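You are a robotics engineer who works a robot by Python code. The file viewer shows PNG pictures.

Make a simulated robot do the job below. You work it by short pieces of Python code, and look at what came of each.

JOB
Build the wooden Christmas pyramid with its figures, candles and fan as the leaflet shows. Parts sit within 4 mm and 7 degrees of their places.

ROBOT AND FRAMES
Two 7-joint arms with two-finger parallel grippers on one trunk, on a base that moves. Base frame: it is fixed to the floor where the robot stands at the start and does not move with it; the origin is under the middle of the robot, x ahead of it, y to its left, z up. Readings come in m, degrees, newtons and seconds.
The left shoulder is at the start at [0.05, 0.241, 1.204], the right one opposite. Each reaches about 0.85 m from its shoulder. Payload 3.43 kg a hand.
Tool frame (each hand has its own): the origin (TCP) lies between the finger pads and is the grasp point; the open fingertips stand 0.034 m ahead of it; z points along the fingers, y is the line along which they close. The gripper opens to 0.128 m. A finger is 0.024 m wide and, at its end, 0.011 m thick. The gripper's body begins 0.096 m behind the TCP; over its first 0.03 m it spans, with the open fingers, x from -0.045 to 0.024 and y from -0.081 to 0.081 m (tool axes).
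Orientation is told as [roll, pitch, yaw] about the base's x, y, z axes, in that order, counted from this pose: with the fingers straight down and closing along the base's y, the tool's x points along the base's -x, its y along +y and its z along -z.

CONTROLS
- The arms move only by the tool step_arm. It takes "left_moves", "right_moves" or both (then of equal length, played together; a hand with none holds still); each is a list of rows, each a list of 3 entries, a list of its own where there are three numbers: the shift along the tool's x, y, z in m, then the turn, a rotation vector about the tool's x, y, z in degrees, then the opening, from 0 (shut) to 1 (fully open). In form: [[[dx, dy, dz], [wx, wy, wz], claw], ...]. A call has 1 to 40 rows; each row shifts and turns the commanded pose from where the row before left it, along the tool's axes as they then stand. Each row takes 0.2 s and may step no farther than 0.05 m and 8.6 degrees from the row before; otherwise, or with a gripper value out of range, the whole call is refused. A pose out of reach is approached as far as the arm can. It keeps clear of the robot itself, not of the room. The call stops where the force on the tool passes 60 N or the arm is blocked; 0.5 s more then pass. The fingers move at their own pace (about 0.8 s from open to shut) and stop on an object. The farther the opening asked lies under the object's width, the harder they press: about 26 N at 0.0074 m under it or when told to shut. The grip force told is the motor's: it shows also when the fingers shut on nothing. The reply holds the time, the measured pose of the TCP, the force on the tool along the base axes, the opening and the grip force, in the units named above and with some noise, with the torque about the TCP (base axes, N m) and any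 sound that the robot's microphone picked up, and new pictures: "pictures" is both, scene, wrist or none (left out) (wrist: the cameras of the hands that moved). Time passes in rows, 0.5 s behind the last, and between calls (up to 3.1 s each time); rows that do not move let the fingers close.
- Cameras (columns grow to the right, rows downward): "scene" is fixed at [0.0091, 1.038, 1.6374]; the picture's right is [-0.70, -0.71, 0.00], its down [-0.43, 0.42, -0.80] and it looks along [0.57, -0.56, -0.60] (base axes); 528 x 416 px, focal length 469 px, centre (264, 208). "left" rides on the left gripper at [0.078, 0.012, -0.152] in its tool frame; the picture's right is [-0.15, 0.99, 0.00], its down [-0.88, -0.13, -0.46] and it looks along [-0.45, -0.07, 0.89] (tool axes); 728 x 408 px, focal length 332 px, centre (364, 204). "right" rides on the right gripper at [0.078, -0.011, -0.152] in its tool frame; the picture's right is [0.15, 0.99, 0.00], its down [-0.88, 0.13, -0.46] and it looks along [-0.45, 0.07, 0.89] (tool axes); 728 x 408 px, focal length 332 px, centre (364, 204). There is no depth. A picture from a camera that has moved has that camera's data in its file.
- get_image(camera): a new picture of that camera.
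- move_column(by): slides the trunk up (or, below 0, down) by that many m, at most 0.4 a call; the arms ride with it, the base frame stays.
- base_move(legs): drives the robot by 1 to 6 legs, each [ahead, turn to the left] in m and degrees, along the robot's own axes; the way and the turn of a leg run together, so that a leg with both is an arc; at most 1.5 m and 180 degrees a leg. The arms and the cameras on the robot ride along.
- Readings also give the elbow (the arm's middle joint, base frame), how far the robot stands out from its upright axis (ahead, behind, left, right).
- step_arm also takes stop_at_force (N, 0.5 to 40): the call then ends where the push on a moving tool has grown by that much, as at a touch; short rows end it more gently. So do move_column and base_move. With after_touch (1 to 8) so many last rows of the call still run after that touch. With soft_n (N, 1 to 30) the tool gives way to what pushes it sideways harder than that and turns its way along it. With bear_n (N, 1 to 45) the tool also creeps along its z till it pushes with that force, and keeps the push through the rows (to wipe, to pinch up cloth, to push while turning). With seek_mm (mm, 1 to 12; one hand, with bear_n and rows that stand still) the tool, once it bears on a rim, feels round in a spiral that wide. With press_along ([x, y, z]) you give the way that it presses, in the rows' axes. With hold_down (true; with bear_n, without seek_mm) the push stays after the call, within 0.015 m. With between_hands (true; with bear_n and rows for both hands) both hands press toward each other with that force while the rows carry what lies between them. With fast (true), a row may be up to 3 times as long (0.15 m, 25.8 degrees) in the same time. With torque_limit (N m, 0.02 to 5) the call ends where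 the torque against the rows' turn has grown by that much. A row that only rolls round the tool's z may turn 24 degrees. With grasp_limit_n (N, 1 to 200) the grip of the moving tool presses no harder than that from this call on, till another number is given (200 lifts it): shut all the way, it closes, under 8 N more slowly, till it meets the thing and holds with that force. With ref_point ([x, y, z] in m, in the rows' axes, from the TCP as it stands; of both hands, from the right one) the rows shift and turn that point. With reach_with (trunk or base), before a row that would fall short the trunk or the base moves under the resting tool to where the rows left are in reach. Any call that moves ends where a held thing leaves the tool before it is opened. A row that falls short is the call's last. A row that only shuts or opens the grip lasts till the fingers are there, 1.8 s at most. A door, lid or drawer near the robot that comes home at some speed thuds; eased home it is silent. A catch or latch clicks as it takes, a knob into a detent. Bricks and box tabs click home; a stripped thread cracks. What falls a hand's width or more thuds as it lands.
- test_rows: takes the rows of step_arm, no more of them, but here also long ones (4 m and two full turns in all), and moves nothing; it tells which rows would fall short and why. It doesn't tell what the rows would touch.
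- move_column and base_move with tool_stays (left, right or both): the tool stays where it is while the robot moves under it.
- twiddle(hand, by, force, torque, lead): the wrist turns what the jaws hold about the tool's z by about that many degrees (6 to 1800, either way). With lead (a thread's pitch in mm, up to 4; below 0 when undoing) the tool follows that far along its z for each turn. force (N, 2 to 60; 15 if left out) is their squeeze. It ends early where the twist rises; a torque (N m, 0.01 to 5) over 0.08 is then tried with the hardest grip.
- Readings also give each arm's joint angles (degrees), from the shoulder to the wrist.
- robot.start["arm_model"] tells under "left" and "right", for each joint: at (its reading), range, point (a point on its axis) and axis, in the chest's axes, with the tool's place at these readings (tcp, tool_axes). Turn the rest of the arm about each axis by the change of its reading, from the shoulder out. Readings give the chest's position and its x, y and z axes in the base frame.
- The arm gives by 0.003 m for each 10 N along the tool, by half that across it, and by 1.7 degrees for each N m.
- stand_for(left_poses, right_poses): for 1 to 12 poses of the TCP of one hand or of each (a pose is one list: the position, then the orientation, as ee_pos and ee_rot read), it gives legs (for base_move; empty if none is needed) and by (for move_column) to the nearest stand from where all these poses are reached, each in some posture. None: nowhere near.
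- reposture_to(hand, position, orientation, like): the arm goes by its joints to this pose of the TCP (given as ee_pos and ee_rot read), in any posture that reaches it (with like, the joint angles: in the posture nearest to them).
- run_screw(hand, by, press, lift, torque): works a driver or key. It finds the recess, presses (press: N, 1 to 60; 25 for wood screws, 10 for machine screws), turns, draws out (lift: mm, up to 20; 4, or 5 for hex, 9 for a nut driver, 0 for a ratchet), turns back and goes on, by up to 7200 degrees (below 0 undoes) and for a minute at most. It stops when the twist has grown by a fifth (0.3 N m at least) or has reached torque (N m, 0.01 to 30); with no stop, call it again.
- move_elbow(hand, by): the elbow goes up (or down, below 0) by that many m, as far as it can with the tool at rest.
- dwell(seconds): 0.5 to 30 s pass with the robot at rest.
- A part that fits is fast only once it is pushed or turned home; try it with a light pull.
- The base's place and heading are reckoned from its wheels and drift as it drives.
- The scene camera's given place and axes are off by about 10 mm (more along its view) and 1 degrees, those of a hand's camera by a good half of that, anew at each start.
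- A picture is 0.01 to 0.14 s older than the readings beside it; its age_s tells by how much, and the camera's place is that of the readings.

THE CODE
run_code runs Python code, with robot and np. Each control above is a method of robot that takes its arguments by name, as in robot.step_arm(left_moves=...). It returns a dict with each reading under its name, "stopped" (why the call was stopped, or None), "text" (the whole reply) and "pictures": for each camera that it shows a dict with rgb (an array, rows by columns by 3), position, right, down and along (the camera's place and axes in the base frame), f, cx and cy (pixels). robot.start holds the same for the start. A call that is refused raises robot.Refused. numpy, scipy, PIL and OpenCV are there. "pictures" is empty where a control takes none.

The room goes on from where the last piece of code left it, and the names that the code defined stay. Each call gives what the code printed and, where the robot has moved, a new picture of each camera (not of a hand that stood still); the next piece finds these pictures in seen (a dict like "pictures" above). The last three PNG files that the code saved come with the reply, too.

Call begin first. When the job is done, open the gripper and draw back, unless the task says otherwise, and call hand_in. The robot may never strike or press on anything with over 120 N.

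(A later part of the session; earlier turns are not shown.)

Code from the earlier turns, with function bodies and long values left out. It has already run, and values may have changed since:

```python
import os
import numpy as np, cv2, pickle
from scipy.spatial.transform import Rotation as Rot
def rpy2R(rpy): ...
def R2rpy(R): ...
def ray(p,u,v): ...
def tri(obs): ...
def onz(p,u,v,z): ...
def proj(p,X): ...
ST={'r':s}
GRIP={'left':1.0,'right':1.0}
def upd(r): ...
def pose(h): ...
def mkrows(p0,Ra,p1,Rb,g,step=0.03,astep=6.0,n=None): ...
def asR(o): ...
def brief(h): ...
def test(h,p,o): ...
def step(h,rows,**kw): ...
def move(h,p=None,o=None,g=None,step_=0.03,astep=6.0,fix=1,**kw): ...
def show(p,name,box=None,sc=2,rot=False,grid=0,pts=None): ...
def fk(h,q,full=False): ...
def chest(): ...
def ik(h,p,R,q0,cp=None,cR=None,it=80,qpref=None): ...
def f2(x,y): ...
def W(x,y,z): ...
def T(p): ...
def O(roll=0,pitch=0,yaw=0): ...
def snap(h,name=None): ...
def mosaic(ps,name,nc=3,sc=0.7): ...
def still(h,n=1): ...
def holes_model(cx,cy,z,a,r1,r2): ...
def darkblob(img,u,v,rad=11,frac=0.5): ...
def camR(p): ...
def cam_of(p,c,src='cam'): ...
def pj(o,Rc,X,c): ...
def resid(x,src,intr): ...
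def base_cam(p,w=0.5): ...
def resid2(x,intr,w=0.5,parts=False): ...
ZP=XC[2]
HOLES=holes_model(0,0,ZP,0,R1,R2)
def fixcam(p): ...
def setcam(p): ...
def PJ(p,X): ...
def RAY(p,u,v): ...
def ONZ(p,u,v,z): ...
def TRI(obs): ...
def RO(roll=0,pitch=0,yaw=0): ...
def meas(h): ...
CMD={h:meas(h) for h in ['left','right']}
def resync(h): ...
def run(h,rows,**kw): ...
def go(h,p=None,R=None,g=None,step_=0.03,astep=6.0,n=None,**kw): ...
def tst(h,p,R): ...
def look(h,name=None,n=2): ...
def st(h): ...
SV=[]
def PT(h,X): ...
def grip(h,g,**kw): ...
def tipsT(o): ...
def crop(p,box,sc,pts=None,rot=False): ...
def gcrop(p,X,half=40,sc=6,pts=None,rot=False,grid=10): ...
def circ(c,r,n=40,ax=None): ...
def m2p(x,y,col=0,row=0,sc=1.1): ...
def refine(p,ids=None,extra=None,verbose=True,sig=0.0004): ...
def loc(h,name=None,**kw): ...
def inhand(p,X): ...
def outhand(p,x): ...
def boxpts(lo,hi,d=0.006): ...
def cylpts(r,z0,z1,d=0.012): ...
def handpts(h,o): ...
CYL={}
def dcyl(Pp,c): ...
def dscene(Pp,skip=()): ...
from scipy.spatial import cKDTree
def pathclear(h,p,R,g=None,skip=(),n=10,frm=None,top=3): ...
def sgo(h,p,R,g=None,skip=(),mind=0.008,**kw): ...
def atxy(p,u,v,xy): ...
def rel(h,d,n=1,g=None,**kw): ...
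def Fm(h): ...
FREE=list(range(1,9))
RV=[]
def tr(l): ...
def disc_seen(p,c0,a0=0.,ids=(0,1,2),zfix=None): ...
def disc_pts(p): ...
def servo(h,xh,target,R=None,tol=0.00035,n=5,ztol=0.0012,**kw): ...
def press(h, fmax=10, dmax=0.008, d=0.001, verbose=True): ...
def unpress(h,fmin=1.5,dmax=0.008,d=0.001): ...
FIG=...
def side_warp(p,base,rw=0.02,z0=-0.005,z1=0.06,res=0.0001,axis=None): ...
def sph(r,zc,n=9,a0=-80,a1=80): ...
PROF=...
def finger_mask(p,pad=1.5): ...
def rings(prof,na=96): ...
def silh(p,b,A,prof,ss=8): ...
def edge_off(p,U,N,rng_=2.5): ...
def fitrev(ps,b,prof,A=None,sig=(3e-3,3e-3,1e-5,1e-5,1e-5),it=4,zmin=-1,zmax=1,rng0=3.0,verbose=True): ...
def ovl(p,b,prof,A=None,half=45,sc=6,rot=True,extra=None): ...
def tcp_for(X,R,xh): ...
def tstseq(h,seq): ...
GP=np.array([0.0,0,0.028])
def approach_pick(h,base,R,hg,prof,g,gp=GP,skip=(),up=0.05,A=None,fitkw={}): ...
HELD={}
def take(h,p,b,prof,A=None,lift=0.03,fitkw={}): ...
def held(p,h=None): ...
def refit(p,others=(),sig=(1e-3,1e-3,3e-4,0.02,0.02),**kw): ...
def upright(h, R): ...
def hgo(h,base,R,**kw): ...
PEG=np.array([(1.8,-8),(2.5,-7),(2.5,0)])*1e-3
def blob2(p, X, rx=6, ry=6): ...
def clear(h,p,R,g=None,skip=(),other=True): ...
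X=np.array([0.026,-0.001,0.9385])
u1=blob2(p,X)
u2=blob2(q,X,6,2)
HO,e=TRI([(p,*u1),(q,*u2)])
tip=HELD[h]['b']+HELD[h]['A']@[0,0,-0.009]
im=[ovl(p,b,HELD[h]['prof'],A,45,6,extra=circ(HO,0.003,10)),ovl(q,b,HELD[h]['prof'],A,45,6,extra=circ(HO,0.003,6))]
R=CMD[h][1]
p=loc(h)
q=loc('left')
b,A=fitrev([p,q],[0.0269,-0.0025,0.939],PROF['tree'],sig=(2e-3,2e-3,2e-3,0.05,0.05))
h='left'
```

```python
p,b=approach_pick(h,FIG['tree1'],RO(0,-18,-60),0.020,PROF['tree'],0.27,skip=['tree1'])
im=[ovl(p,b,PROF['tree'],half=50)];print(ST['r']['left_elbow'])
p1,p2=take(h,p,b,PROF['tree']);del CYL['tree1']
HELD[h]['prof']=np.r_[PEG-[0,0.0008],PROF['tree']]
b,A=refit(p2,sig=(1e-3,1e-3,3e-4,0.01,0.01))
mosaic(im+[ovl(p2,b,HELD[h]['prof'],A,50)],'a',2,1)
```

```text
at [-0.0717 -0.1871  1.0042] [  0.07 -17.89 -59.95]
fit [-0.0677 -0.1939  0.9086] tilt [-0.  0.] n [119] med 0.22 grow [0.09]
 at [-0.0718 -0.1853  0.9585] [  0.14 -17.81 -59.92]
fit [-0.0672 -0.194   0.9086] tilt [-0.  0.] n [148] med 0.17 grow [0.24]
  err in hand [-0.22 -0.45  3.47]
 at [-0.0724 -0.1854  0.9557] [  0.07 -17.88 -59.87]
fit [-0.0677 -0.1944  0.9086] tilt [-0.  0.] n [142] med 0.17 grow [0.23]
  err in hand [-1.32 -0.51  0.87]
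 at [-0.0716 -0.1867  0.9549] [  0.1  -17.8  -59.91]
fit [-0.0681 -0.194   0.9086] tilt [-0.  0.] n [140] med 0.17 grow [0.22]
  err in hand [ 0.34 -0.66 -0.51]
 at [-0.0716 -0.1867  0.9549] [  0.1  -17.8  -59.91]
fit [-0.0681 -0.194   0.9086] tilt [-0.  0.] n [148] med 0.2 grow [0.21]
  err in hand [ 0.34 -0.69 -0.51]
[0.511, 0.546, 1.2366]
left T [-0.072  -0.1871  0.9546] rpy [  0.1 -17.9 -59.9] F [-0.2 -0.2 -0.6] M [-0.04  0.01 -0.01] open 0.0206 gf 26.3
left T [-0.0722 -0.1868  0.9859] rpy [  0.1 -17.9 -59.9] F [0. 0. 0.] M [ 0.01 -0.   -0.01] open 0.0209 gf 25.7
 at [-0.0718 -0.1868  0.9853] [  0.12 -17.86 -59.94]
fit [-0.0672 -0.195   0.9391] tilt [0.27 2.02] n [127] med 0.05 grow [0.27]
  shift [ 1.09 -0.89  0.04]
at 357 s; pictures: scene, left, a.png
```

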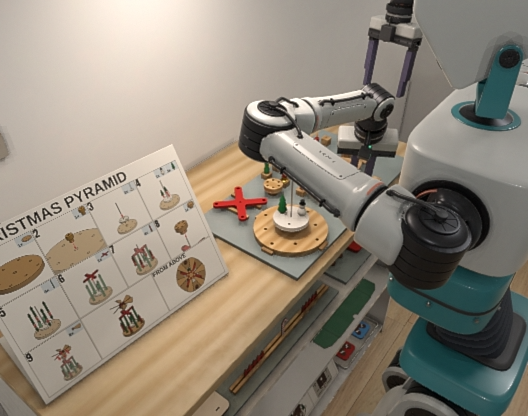

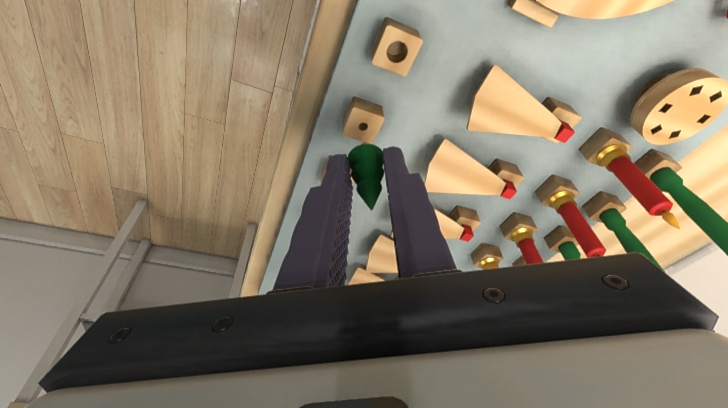

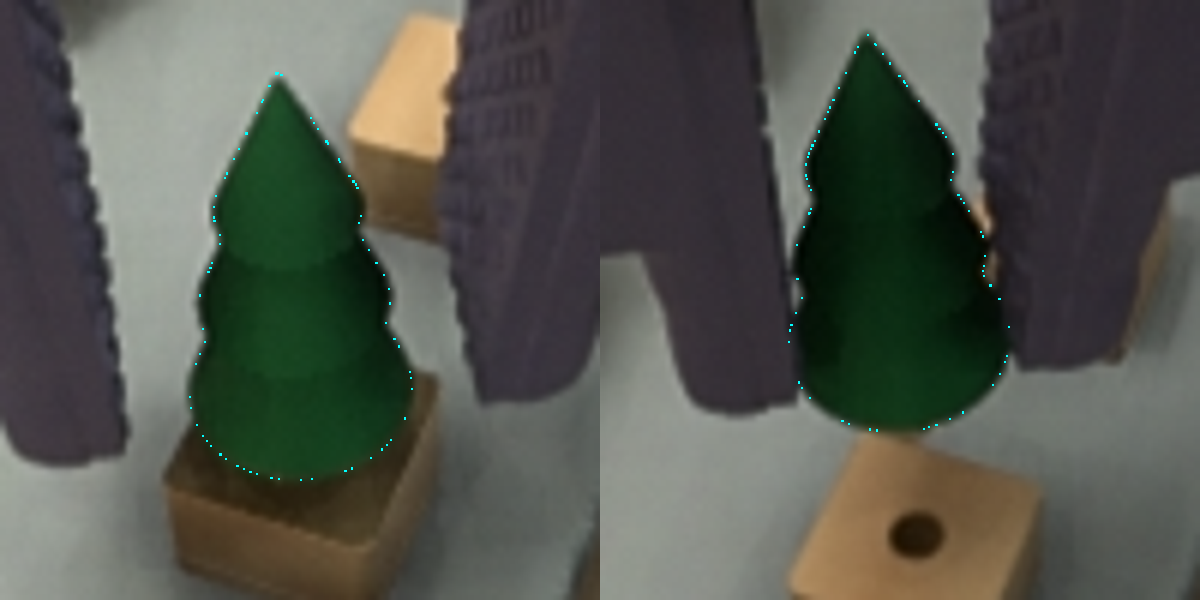

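```python
R=upright(h,RO(0,-18,-60))
hgo(h,[-0.09,-0.17,0.99],R);hgo(h,[-0.095,0.0,1.0],R,step_=0.02);hgo(h,[-0.04,0.055,0.99],R,step_=0.02);hgo(h,[-0.011,0.023,0.966],R,step_=0.01)
for cand in [([-0.07,-0.11,0.99],[0,-50,65]),([-0.06,-0.11,0.985],[0,-50,70]),([-0.07,-0.12,0.985],[0,-45,70])]:
    print(pathclear('right',*cand),tst('right',*cand))
```

```text
[('bl0', 0.0291), ('bl1', 0.0474), ('plate', 0.0569)] right hand would fall short: row 8 (row 8: joint 4 at its end (1 is at the shoulder); short by 0.02 m and 3.0 degrees; the last pose is in reach with the trunk moved by -0.15 m; with reach_with the robot looks for a place from which the rows are in reach)
[('bl0', 0.024), ('bl1', 0.0433), ('plate', 0.05)] every row is in reach
[('bl0', 0.0225), ('bl1', 0.0399), ('plate', 0.0556)] every row is in reach
at 363 s; pictures: scene, left
```

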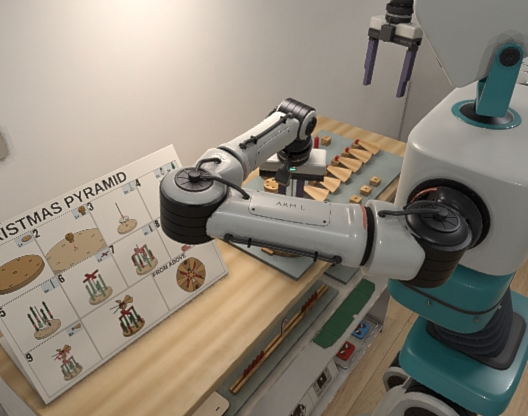

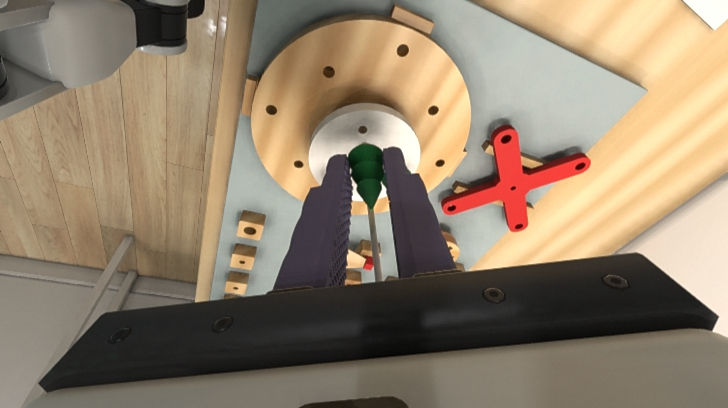

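```python
sgo('right',[-0.06,-0.11,0.99],[0,-49,70])
p=loc(h);q=loc('right');b,A=refit(p,[q],sig=(1e-3,1e-3,1e-3,0.02,0.02))
u1=blob2(p,ONZ(p,362.5,130,0.9388));HO=ONZ(p,*u1,0.9388);print(HO)
mosaic([ovl(p,b,HELD[h]['prof'],A,60,6,extra=circ(HO,0.003,10)),ovl(q,b,HELD[h]['prof'],A,60,6,extra=circ(HO,0.003,6))],'a',2,1)
```

```text
refine n 6 dt [-0.07 -1.18 -0.39] dR [-0.05 -0.   -0.03] res 0.14
 at [-0.0151  0.0289  1.0117] [  1.33 -16.18 -60.25]
refine n 5 dt [-0.26 -0.54 -0.94] dR [0.02 0.03 0.01] res 0.27
 at [-0.058  -0.1116  0.9919] [  0.27 -49.15  69.89]
fit [-0.011   0.0233  0.9661] tilt [ 1.24 -1.42] n [115, 99] med 0.2 grow [ 0.03 -0.01]
  shift [-0.62  0.99  0.84]
[-0.0114  0.0242  0.9388]
at 367 s; pictures: scene, right, a.png
```

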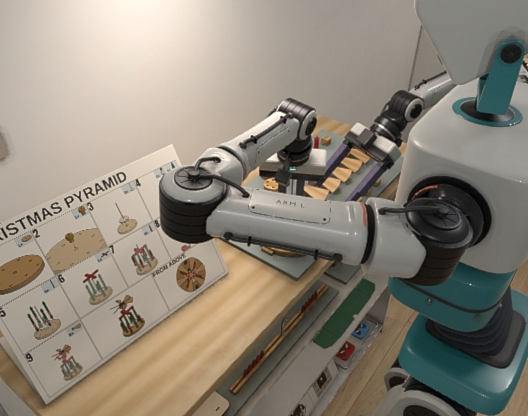

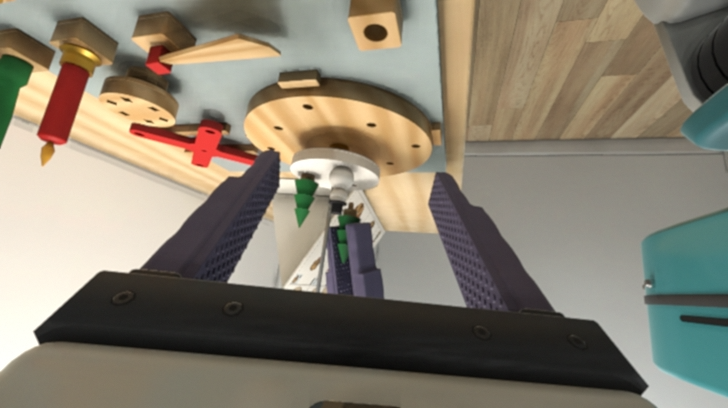

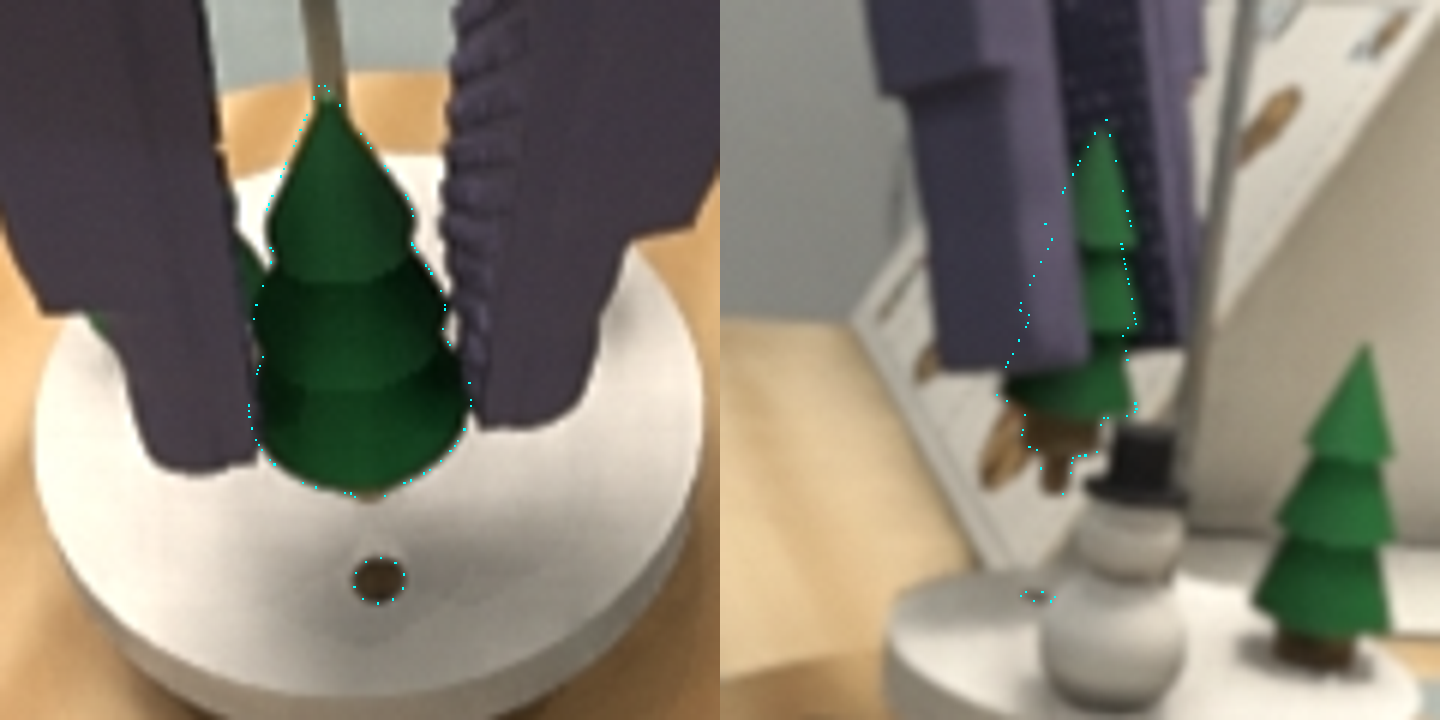

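```python
def servo(h,xh,target,R=None,tol=0.0004,n=5,ztol=0.0012,**kw):
    for i in range(n):
        p=loc(h,**kw);Rr=CMD[h][1] if R is None else R
        e=np.asarray(target)-outhand(p,xh);print('  err mm',(e*1e3).round(2))
        if np.hypot(*e[:2])<tol and abs(e[2])<ztol: break
        if i==n-1: break
        if R is None or np.degrees(Rot.from_matrix(Rr@CMD[h][1].T).magnitude())<0.5: Rr=CMD[h][1]
        k=np.where(np.abs(e)<0.0025,0.7,1.0);d=e*k
        if np.linalg.norm(d)<0.0008: d[2]=0.0008*(1 if e[2]>0 else -1)
        go(h,np.asarray(target)-e+d-Rr@xh,Rr,step_=0.006)
    return p
tip=HELD[h]['b']+HELD[h]['A']@[0,0,-0.009]
p=servo(h,tip,HO+[0,0,0.002],upright(h,CMD[h][1]),verbose=False);q=loc('right');b,A=held(p)
im=[ovl(p,b,HELD[h]['prof'],A,45,6,extra=circ(HO,0.003,10)),ovl(q,b,HELD[h]['prof'],A,45,6,extra=circ(HO,0.003,6))]
r=rel(h,[0,0,-0.008],8,stop_at_force=4);st(h);press(h,4,0.008);p=loc(h);q=loc('right');b,A=held(p);print(b)
mosaic(im+[ovl(p,b,HELD[h]['prof'],A,45,6),ovl(q,b,HELD[h]['prof'],A,45,6)],'a',2,1)
```

```text
at [-0.0151  0.0289  1.0117] [  1.33 -16.18 -60.25]
  err mm [ -0.27   0.69 -16.27]
 at [-0.0164  0.0318  0.9958] [  1.71 -18.02 -60.37]
  err mm [-0.09 -0.89 -0.59]
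 at [-0.0164  0.0317  0.9959] [  1.73 -18.02 -60.39]
  err mm [-0.12 -0.78 -0.67]
 at [-0.0165  0.0303  0.9948] [  1.66 -18.03 -60.38]
  err mm [0.04 0.66 0.4 ]
 at [-0.0158  0.031   0.9948] [  1.71 -18.03 -60.39]
  err mm [-0.72 -0.08  0.38]
refine n 5 dt [-0.16 -0.63 -0.93] dR [0.01 0.02 0.  ] res 0.23
 at [-0.058  -0.1116  0.9919] [  0.29 -49.15  69.91]
left T [-0.0153  0.0304  0.9879] rpy [  1.8 -18.  -60.4] F [0.1 0.4 0. ] M [ 0.04 -0.02 -0.06] open 0.0209 gf 25.7
   1 [-0.5  0.5 -0.8] [-0.0168  0.0323  0.9862]
   2 [ 1.8 -0.1  0.2] [-0.0168  0.0322  0.9862]
   3 [-0.4  0.7  1.6] [-0.0177  0.0309  0.9843]
   4 [-0.3  2.   2.7] [-0.0174  0.0304  0.9843]
   5 [-1.9  2.5  5.4] [-0.0164  0.0319  0.9841]
refine n 6 dt [-0.32 -0.81 -0.23] dR [-0.04  0.02 -0.02] res 0.12
 at [-0.0166  0.0315  0.9838] [  1.72 -17.95 -60.41]
refine n 5 dt [-0.08 -0.6  -0.59] dR [ 0.04  0.03 -0.02] res 0.28
 at [-0.0583 -0.1114  0.9923] [  0.24 -49.07  69.98]
[-0.0115  0.0248  0.9384]
at 380 s; pictures: scene, left, a.png
```

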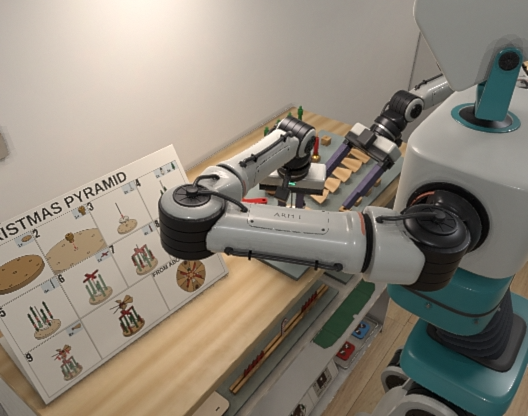

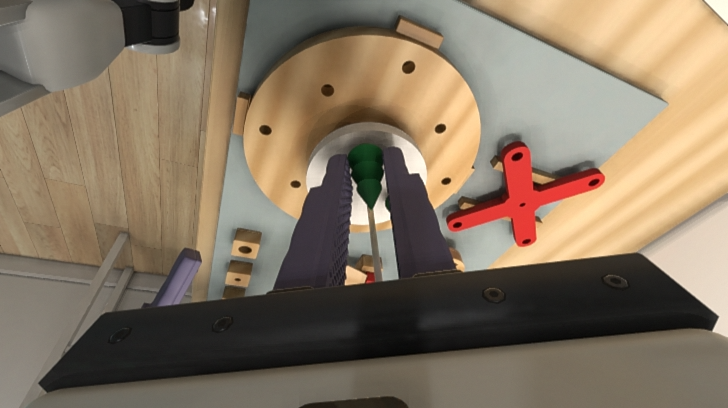

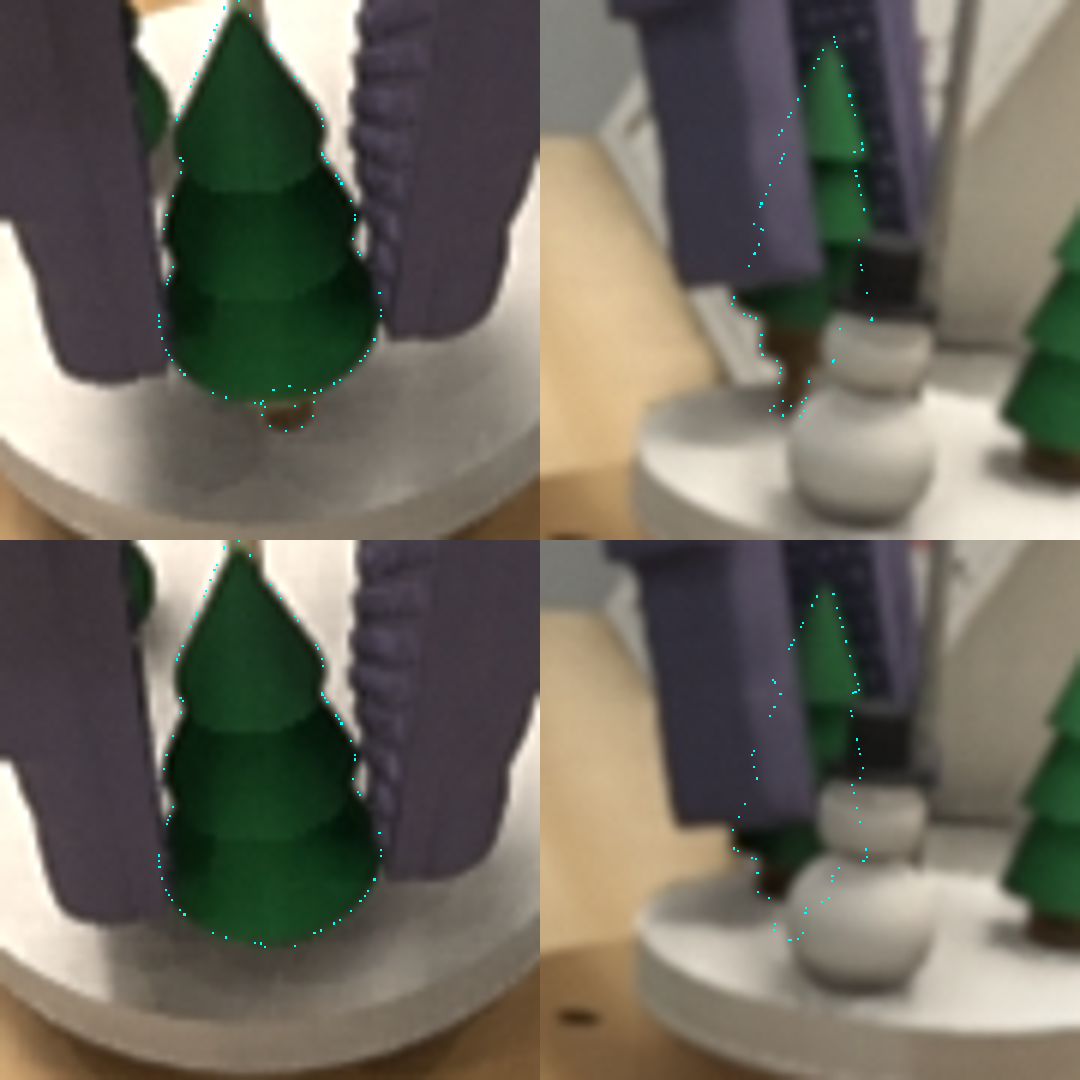

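```python
unpress(h);grip(h,0.2);grip(h,0.27)
R=CMD[h][1];rel(h,-R[:,2]*0.06,6);p=loc(h);q=loc('right')
b,A=fitrev([p,q],[-0.0115,0.0248,0.939],PROF['tree'],sig=(2e-3,2e-3,2e-3,0.05,0.05))
CYL['tree1']=(b[0],b[1],0.012,0.93,0.993)
sgo('left',[-0.03,0.12,1.06],[0,-35,-75],g=0.75);sgo('left',[-0.03,0.14,0.99],[0,-54,-85]);q=loc('left')
show(q,'a',box=(290,100,470,280),sc=5,rot=True)
sgo('right',[-0.02,-0.2,1.08],[0,-35,40]);sgo('right',[0.07,-0.2,1.07],[0,-45,0],g=0.9);pr1=loc('right')
PIL=[np.array([0.1855+0.001*i,-0.1494-0.0522*i,0.908]) for i in range(4)];CAN=[np.array([0.1254+0.0006*i,-0.1505-0.052*i,0.908]) for i in range(4)]
mosaic([side_warp(x,b_,0.02,-0.01,0.15,0.00015) for x,b_ in [(RV[2],PIL[0]),(RV[2],PIL[1]),(pr1,PIL[1]),(RV[2],CAN[0]),(RV[2],CAN[1]),(SV[1],CAN[0])]],'b',6,1)
```

```text
unpressed [0.4 0.2 0.5]
refine n 6 dt [-0.38 -0.5  -0.11] dR [-0.02  0.01 -0.01] res 0.1
 at [-0.0264  0.0462  1.0408] [  1.64 -18.02 -60.37]
refine n 5 dt [-0.33 -0.36 -0.16] dR [0.05 0.03 0.01] res 0.23
 at [-0.058  -0.1114  0.9915] [  0.28 -49.08  69.94]
fit [-0.011   0.0245  0.9382] tilt [-0.69  2.11] n [109, 91] med 0.17 grow [ 0.16 -0.3 ]
refine n 5 dt [-0.93 -1.01  0.99] dR [-0.05 -0.02 -0.04] res 0.12
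 at [-0.0306  0.1408  0.9904] [  0.52 -53.93 -85.63]
refine n 1 dt [ 1.47 -1.09 -0.04] dR [-0.04 -0.04 -0.05] res 0.03
 at [ 0.0691 -0.2003  1.0688] [ -0.34 -45.01  -0.08]
at 394 s; pictures: scene, right, left, a.png, b.png
```

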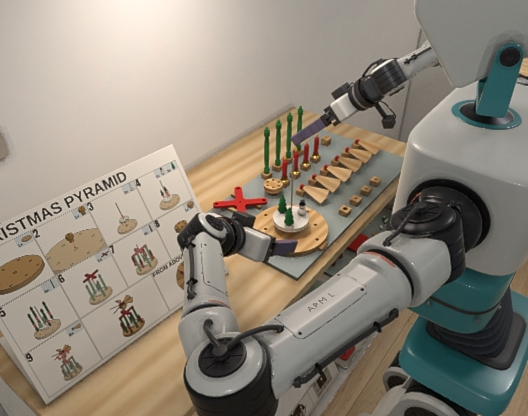

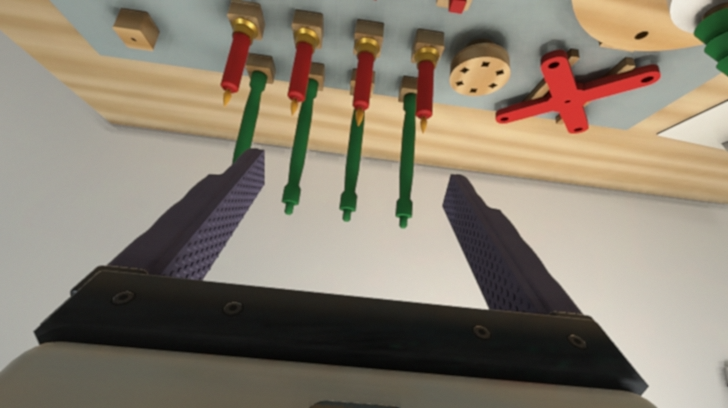

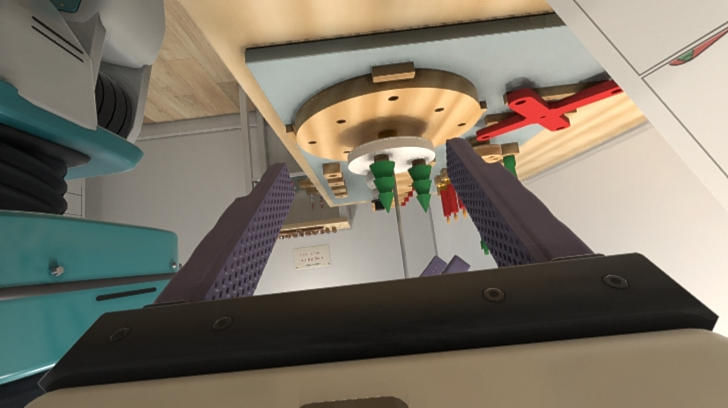

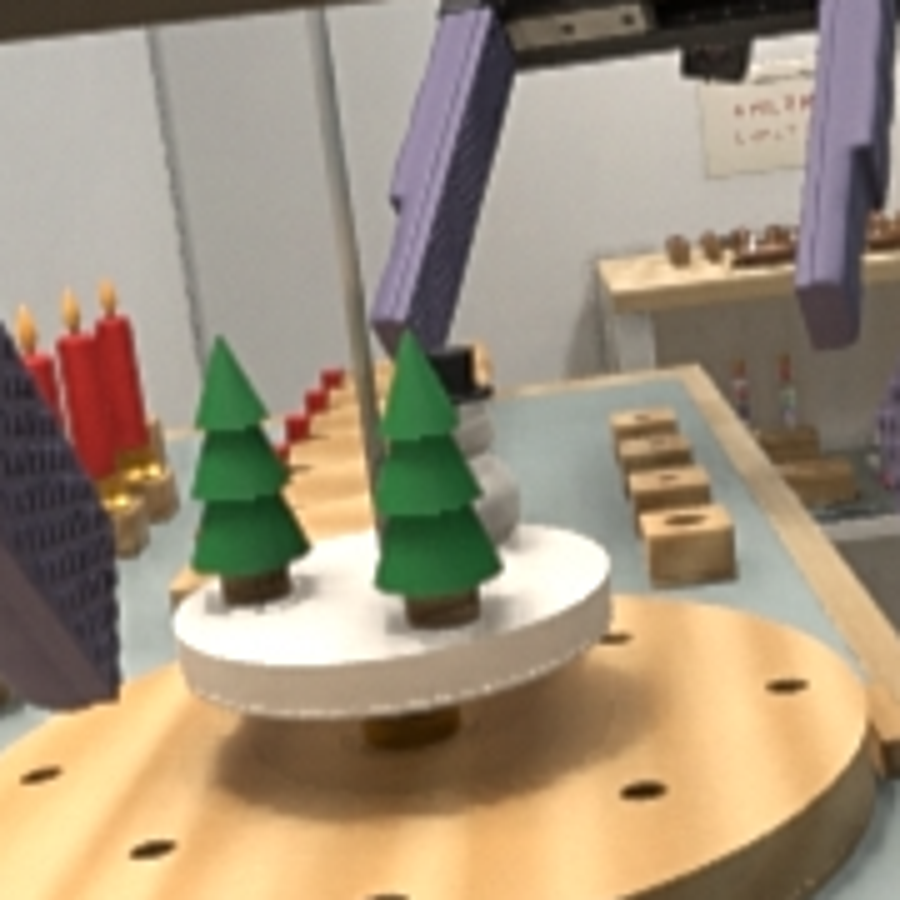

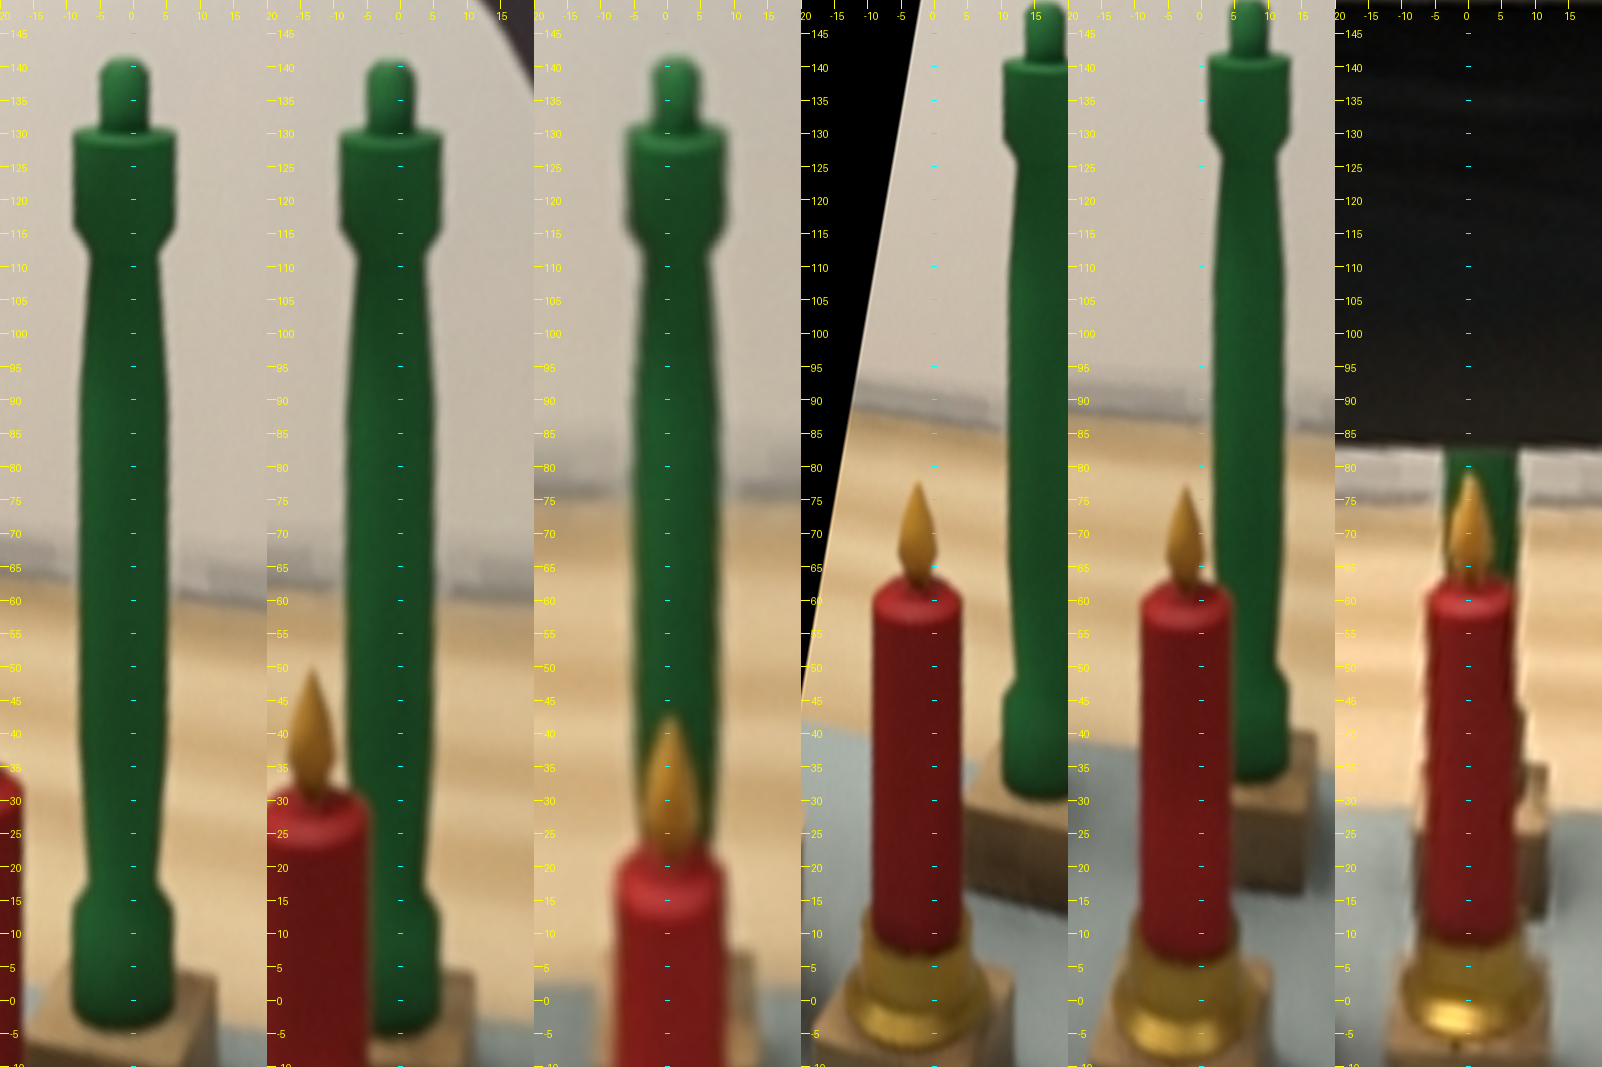

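```python
PROF['pil']=np.array([(7.7,0),(7.7,13),(5.2,17.5),(6.6,40),(6.6,90),(5.2,112),(7.7,116),(7.7,130),(3.7,130),(3.7,139),(2.6,141)])*1e-3
PROF['can']=np.array([(11,0),(11,2.5),(8.2,4),(8.2,11),(6.7,11),(6.7,60),(4.5,62),(1.5,62),(3,68),(0.3,78)])*1e-3
PEG2=np.array([(2.8,-12),(3.7,-10.5),(3.7,0)])*1e-3
h='right';R=RO()
sgo(h,[0.12,-0.16,1.14],[0,-15,0],g=0.27)
GPP=np.array([0,0,0.016])
p,b=approach_pick(h,PIL[0],R,0.123,PROF['pil'],0.27,gp=GPP,skip=['pil0'],up=0.055)
b2,A2=fitrev([p],b,PROF['pil'],sig=(3e-3,3e-3,1e-3,0.02,0.02))
mosaic([ovl(p,b,PROF['pil'],half=70)],'a',1,1);st(h)
```

```text
at [ 0.1867 -0.1503  1.1032] [-0.18 -0.06 -0.04]
fit [ 0.1861 -0.1512  0.908 ] tilt [0. 0.] n [126] med 0.11 grow [-0.]
 at [ 0.1843 -0.1503  1.0499] [0.25 0.22 0.01]
fit [ 0.1861 -0.151   0.908 ] tilt [0. 0.] n [161] med 0.1 grow [0.01]
  err in hand [-1.93 -0.72  2.88]
 at [ 0.1855 -0.1509  1.0473] [ 0.28  0.23 -0.05]
fit [ 0.1861 -0.1514  0.908 ] tilt [0. 0.] n [162] med 0.11 grow [0.08]
  err in hand [-0.72 -0.61  0.28]
 at [ 0.1857 -0.1509  1.046 ] [ 0.3   0.23 -0.06]
fit [ 0.1857 -0.151   0.908 ] tilt [0. 0.] n [163] med 0.12 grow [-0.]
  err in hand [ 0.   -0.17 -1.  ]
fit [ 0.1867 -0.1509  0.9041] tilt [0.4  0.03] n [164] med 0.09 grow [0.18]
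right T [ 0.1842 -0.1503  1.0457] rpy [0.3 0.3 0. ] F [-0.   0.6  0.2] M [-0.03 -0.02  0.02] open 0.0347 gf 0.0
at 402 s; pictures: scene, right, a.png
```

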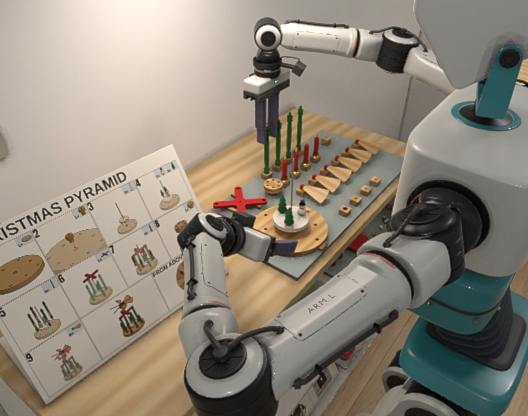

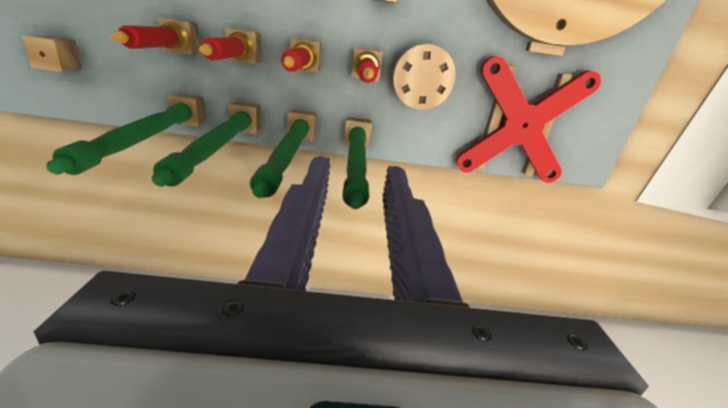

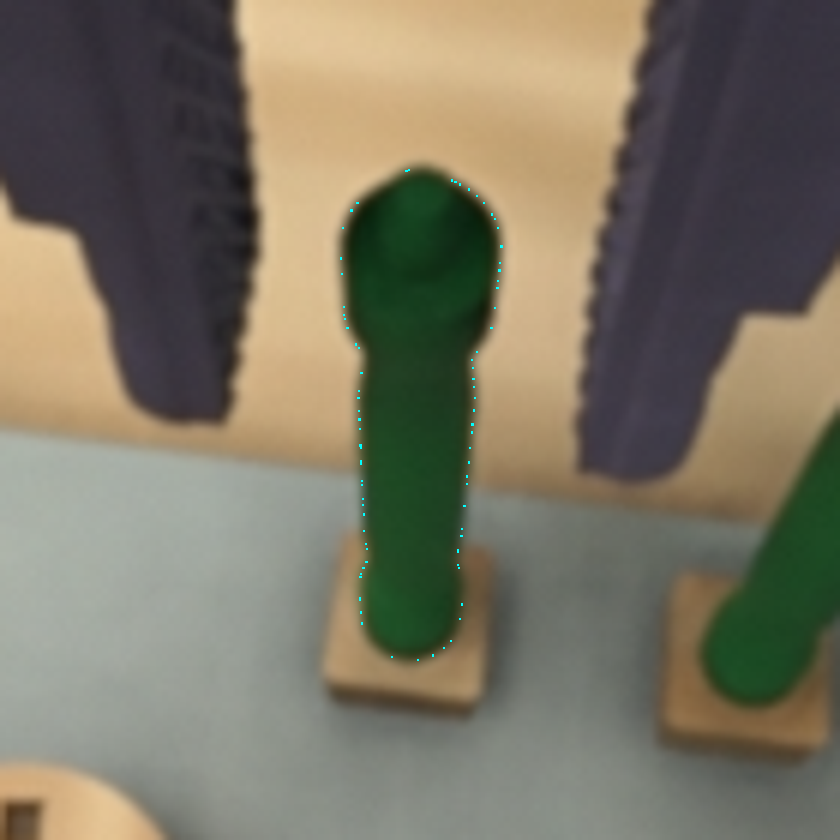

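```python
p1,p2=take(h,p,b,PROF['pil'],lift=0.035);del CYL['pil0']
HELD[h]['prof']=np.r_[PEG2,PROF['pil']]
b,A=refit(p2,sig=(2e-3,2e-3,3e-4,0.015,0.015))
im=[ovl(p2,b,HELD[h]['prof'],A,70,5)]
R=upright(h,RO());HO=HOLES[8];print(HO)
hgo(h,[b[0]-0.003,b[1],1.015],R,step_=0.02);hgo(h,[HO[0]+0.003,HO[1]-0.003,1.01],R,step_=0.02);hgo(h,[HO[0],HO[1],0.94],R,step_=0.012)
p=loc(h);q=loc('left');b,A=held(p)
mosaic(im+[ovl(p,b,HELD[h]['prof'],A,70,5,extra=circ(HO,0.004,10)),ovl(q,b,HELD[h]['prof'],A,(70,70),5,extra=circ(HO,0.004,6))],'a',3,1)
```

```text
right T [ 0.185  -0.1507  1.0475] rpy [0.3 0.3 0. ] F [ 0.7 -0.9 -0.8] M [ 0.03 -0.03  0.02] open 0.0146 gf 25.9
right T [ 0.1865 -0.1494  1.0812] rpy [0.4 0.2 0. ] F [-0.4  0.2 -0.3] M [ 0.    0.   -0.03] open 0.0146 gf 25.9
 at [ 0.1867 -0.1507  1.0815] [0.28 0.18 0.06]
fit [ 0.1867 -0.1502  0.9434] tilt [ 0.02 -0.07] n [132] med 0.1 grow [-0.04]
  shift [-0.14  0.63 -0.11]
[ 0.0427 -0.0427  0.908 ]
refine n 6 dt [ 0.66 -0.98  0.69] dR [-0.03 -0.03 -0.01] res 0.16
 at [ 0.0439 -0.0463  1.0753] [0.33 0.23 0.08]
refine n 6 dt [-0.87 -0.77  1.06] dR [-0.05 -0.02 -0.07] res 0.3
 at [-0.0306  0.141   0.9905] [  0.52 -53.91 -85.67]
at 413 s; pictures: scene, right
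```

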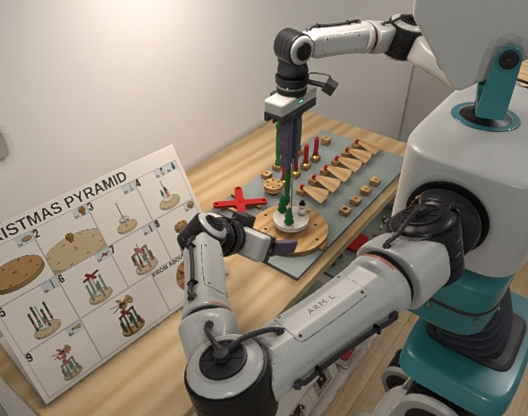

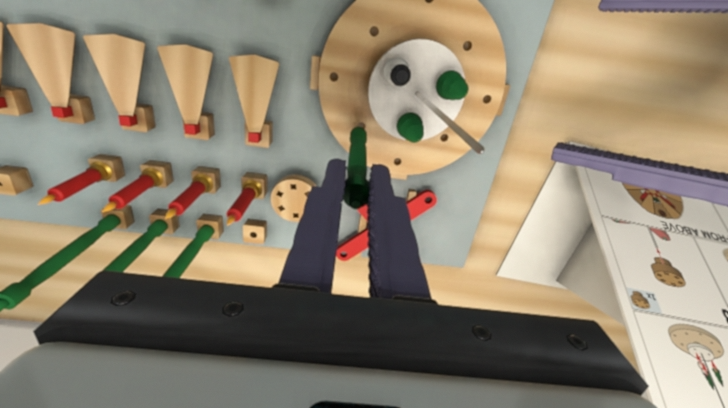

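```python
mosaic([ovl(p,b,HELD[h]['prof'],A,70,5,extra=circ(HO,0.004,10)),ovl(q,b,HELD[h]['prof'],A,(70,70),5,extra=circ(HO,0.004,6))],'b',2,1)
print(b, os.path.getmtime('a.png'), os.path.getmtime('b.png'))
```

```text
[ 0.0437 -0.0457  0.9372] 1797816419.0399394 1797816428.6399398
at 413 s; pictures: b.png
```

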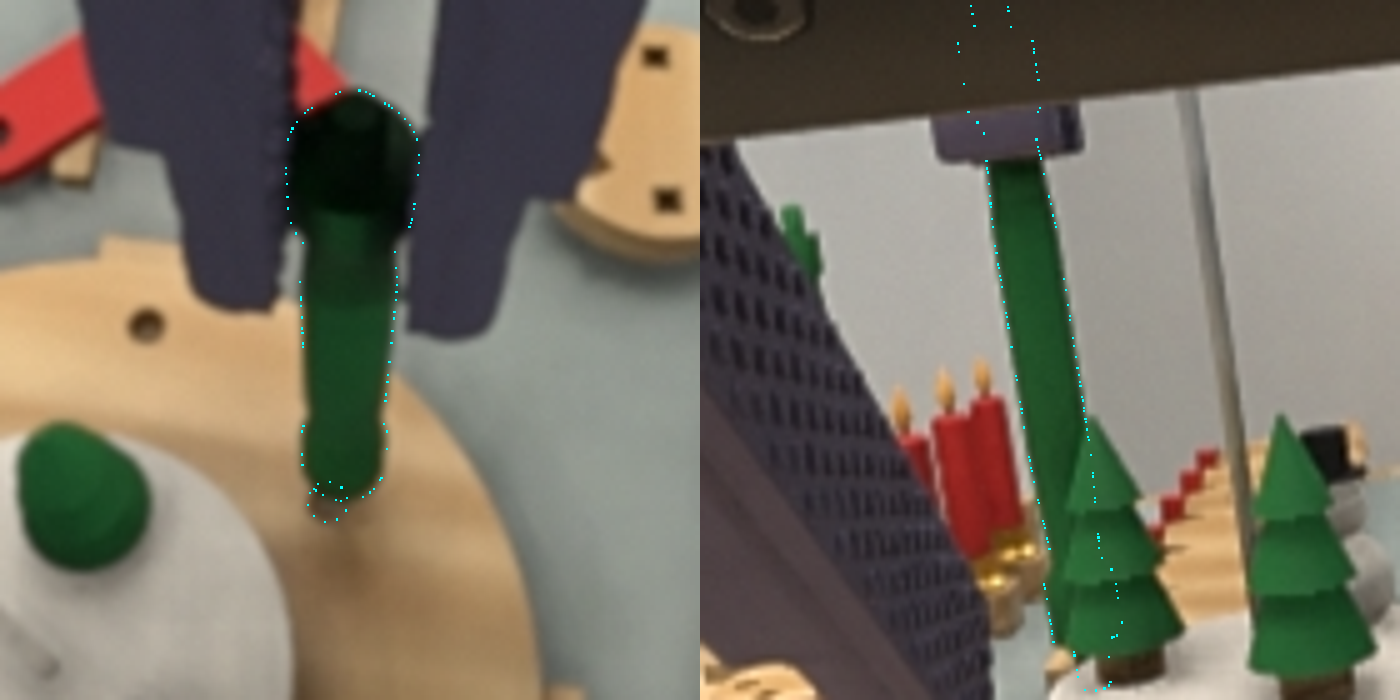

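```python
b,A=refit(p,[q],sig=(1e-3,1e-3,3e-4,0.01,0.01))
def insert(h,HO,pegl,zseat,obs=None,f1=5,f2=9,R=None,ids=None):
    tip=HELD[h]['b']+HELD[h]['A']@[0,0,-pegl]
    p=servo(h,tip,HO+[0,0,0.003],upright(h,CMD[h][1]) if R is None else R,verbose=False,ids=ids,tol=0.00045)
    z0=held(p)[0][2]
    r=rel(h,[0,0,zseat-z0-0.0005],int((z0-zseat)/0.001)+1,stop_at_force=f1);st(h)
    p=loc(h,verbose=False,ids=ids);b,A=held(p);print('base',b)
    if b[2]>zseat+pegl-0.0025: print('NOT IN');return p,False
    press(h,f2,b[2]-zseat+0.007);p=loc(h,verbose=False,ids=ids);b,A=held(p);print('base',b,np.degrees(A[:2,2]))
    return p,b[2]<zseat+0.0015
FREE.remove(8)
p,ok=insert(h,HO,0.012,ZP);b,A=held(p);q=loc('left')
mosaic([ovl(p,b,HELD[h]['prof'],A,70,5),ovl(q,b,HELD[h]['prof'],A,(70,70),5)],'c',2,1)
```

```text
fit [ 0.0437 -0.0454  0.9371] tilt [ 0.14 -0.27] n [127, 131] med 0.09 grow [-0.07  0.2 ]
  shift [-0.05  0.23 -0.14]
 at [ 0.0439 -0.0461  1.0754] [0.33 0.23 0.09]
  err mm [ -0.98   2.57 -14.21]
 at [ 0.0428 -0.044   1.0625] [0.26 0.26 0.07]
  err mm [ 0.25  0.65 -1.26]
 at [ 0.0431 -0.0436  1.0612] [0.27 0.2  0.09]
  err mm [-0.26  0.24  0.06]
right T [ 0.0421 -0.0432  1.0461] rpy [ 0.1 -0.2  0. ] F [ 0.7 -0.7  5.1] M [-0.05  0.08 -0.03] open 0.0146 gf 26.3
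 at [ 0.0426 -0.0432  1.047 ] [ 0.1  -0.22 -0.1 ]
base [ 0.0434 -0.043   0.9088]
   1 [-0.6 -1.1  6.2] [ 0.042  -0.0431  1.0461]
   2 [-0.2 -0.3  6. ] [ 0.042  -0.0431  1.046 ]
   3 [-1.1  0.1  7.9] [ 0.0423 -0.0435  1.046 ]
   4 [-0.7  0.1 11. ] [ 0.0421 -0.0432  1.046 ]
 at [ 0.0424 -0.0433  1.0469] [ 0.16 -0.3  -0.12]
base [ 0.0435 -0.0429  0.9086] [-0.3887 -0.0975]
refine n 6 dt [-1.69 -0.1   0.48] dR [-0.01 -0.04 -0.16] res 0.12
 at [-0.0314  0.141   0.9907] [  0.66 -53.93 -85.87]
at 425 s; pictures: scene, right, c.png
```

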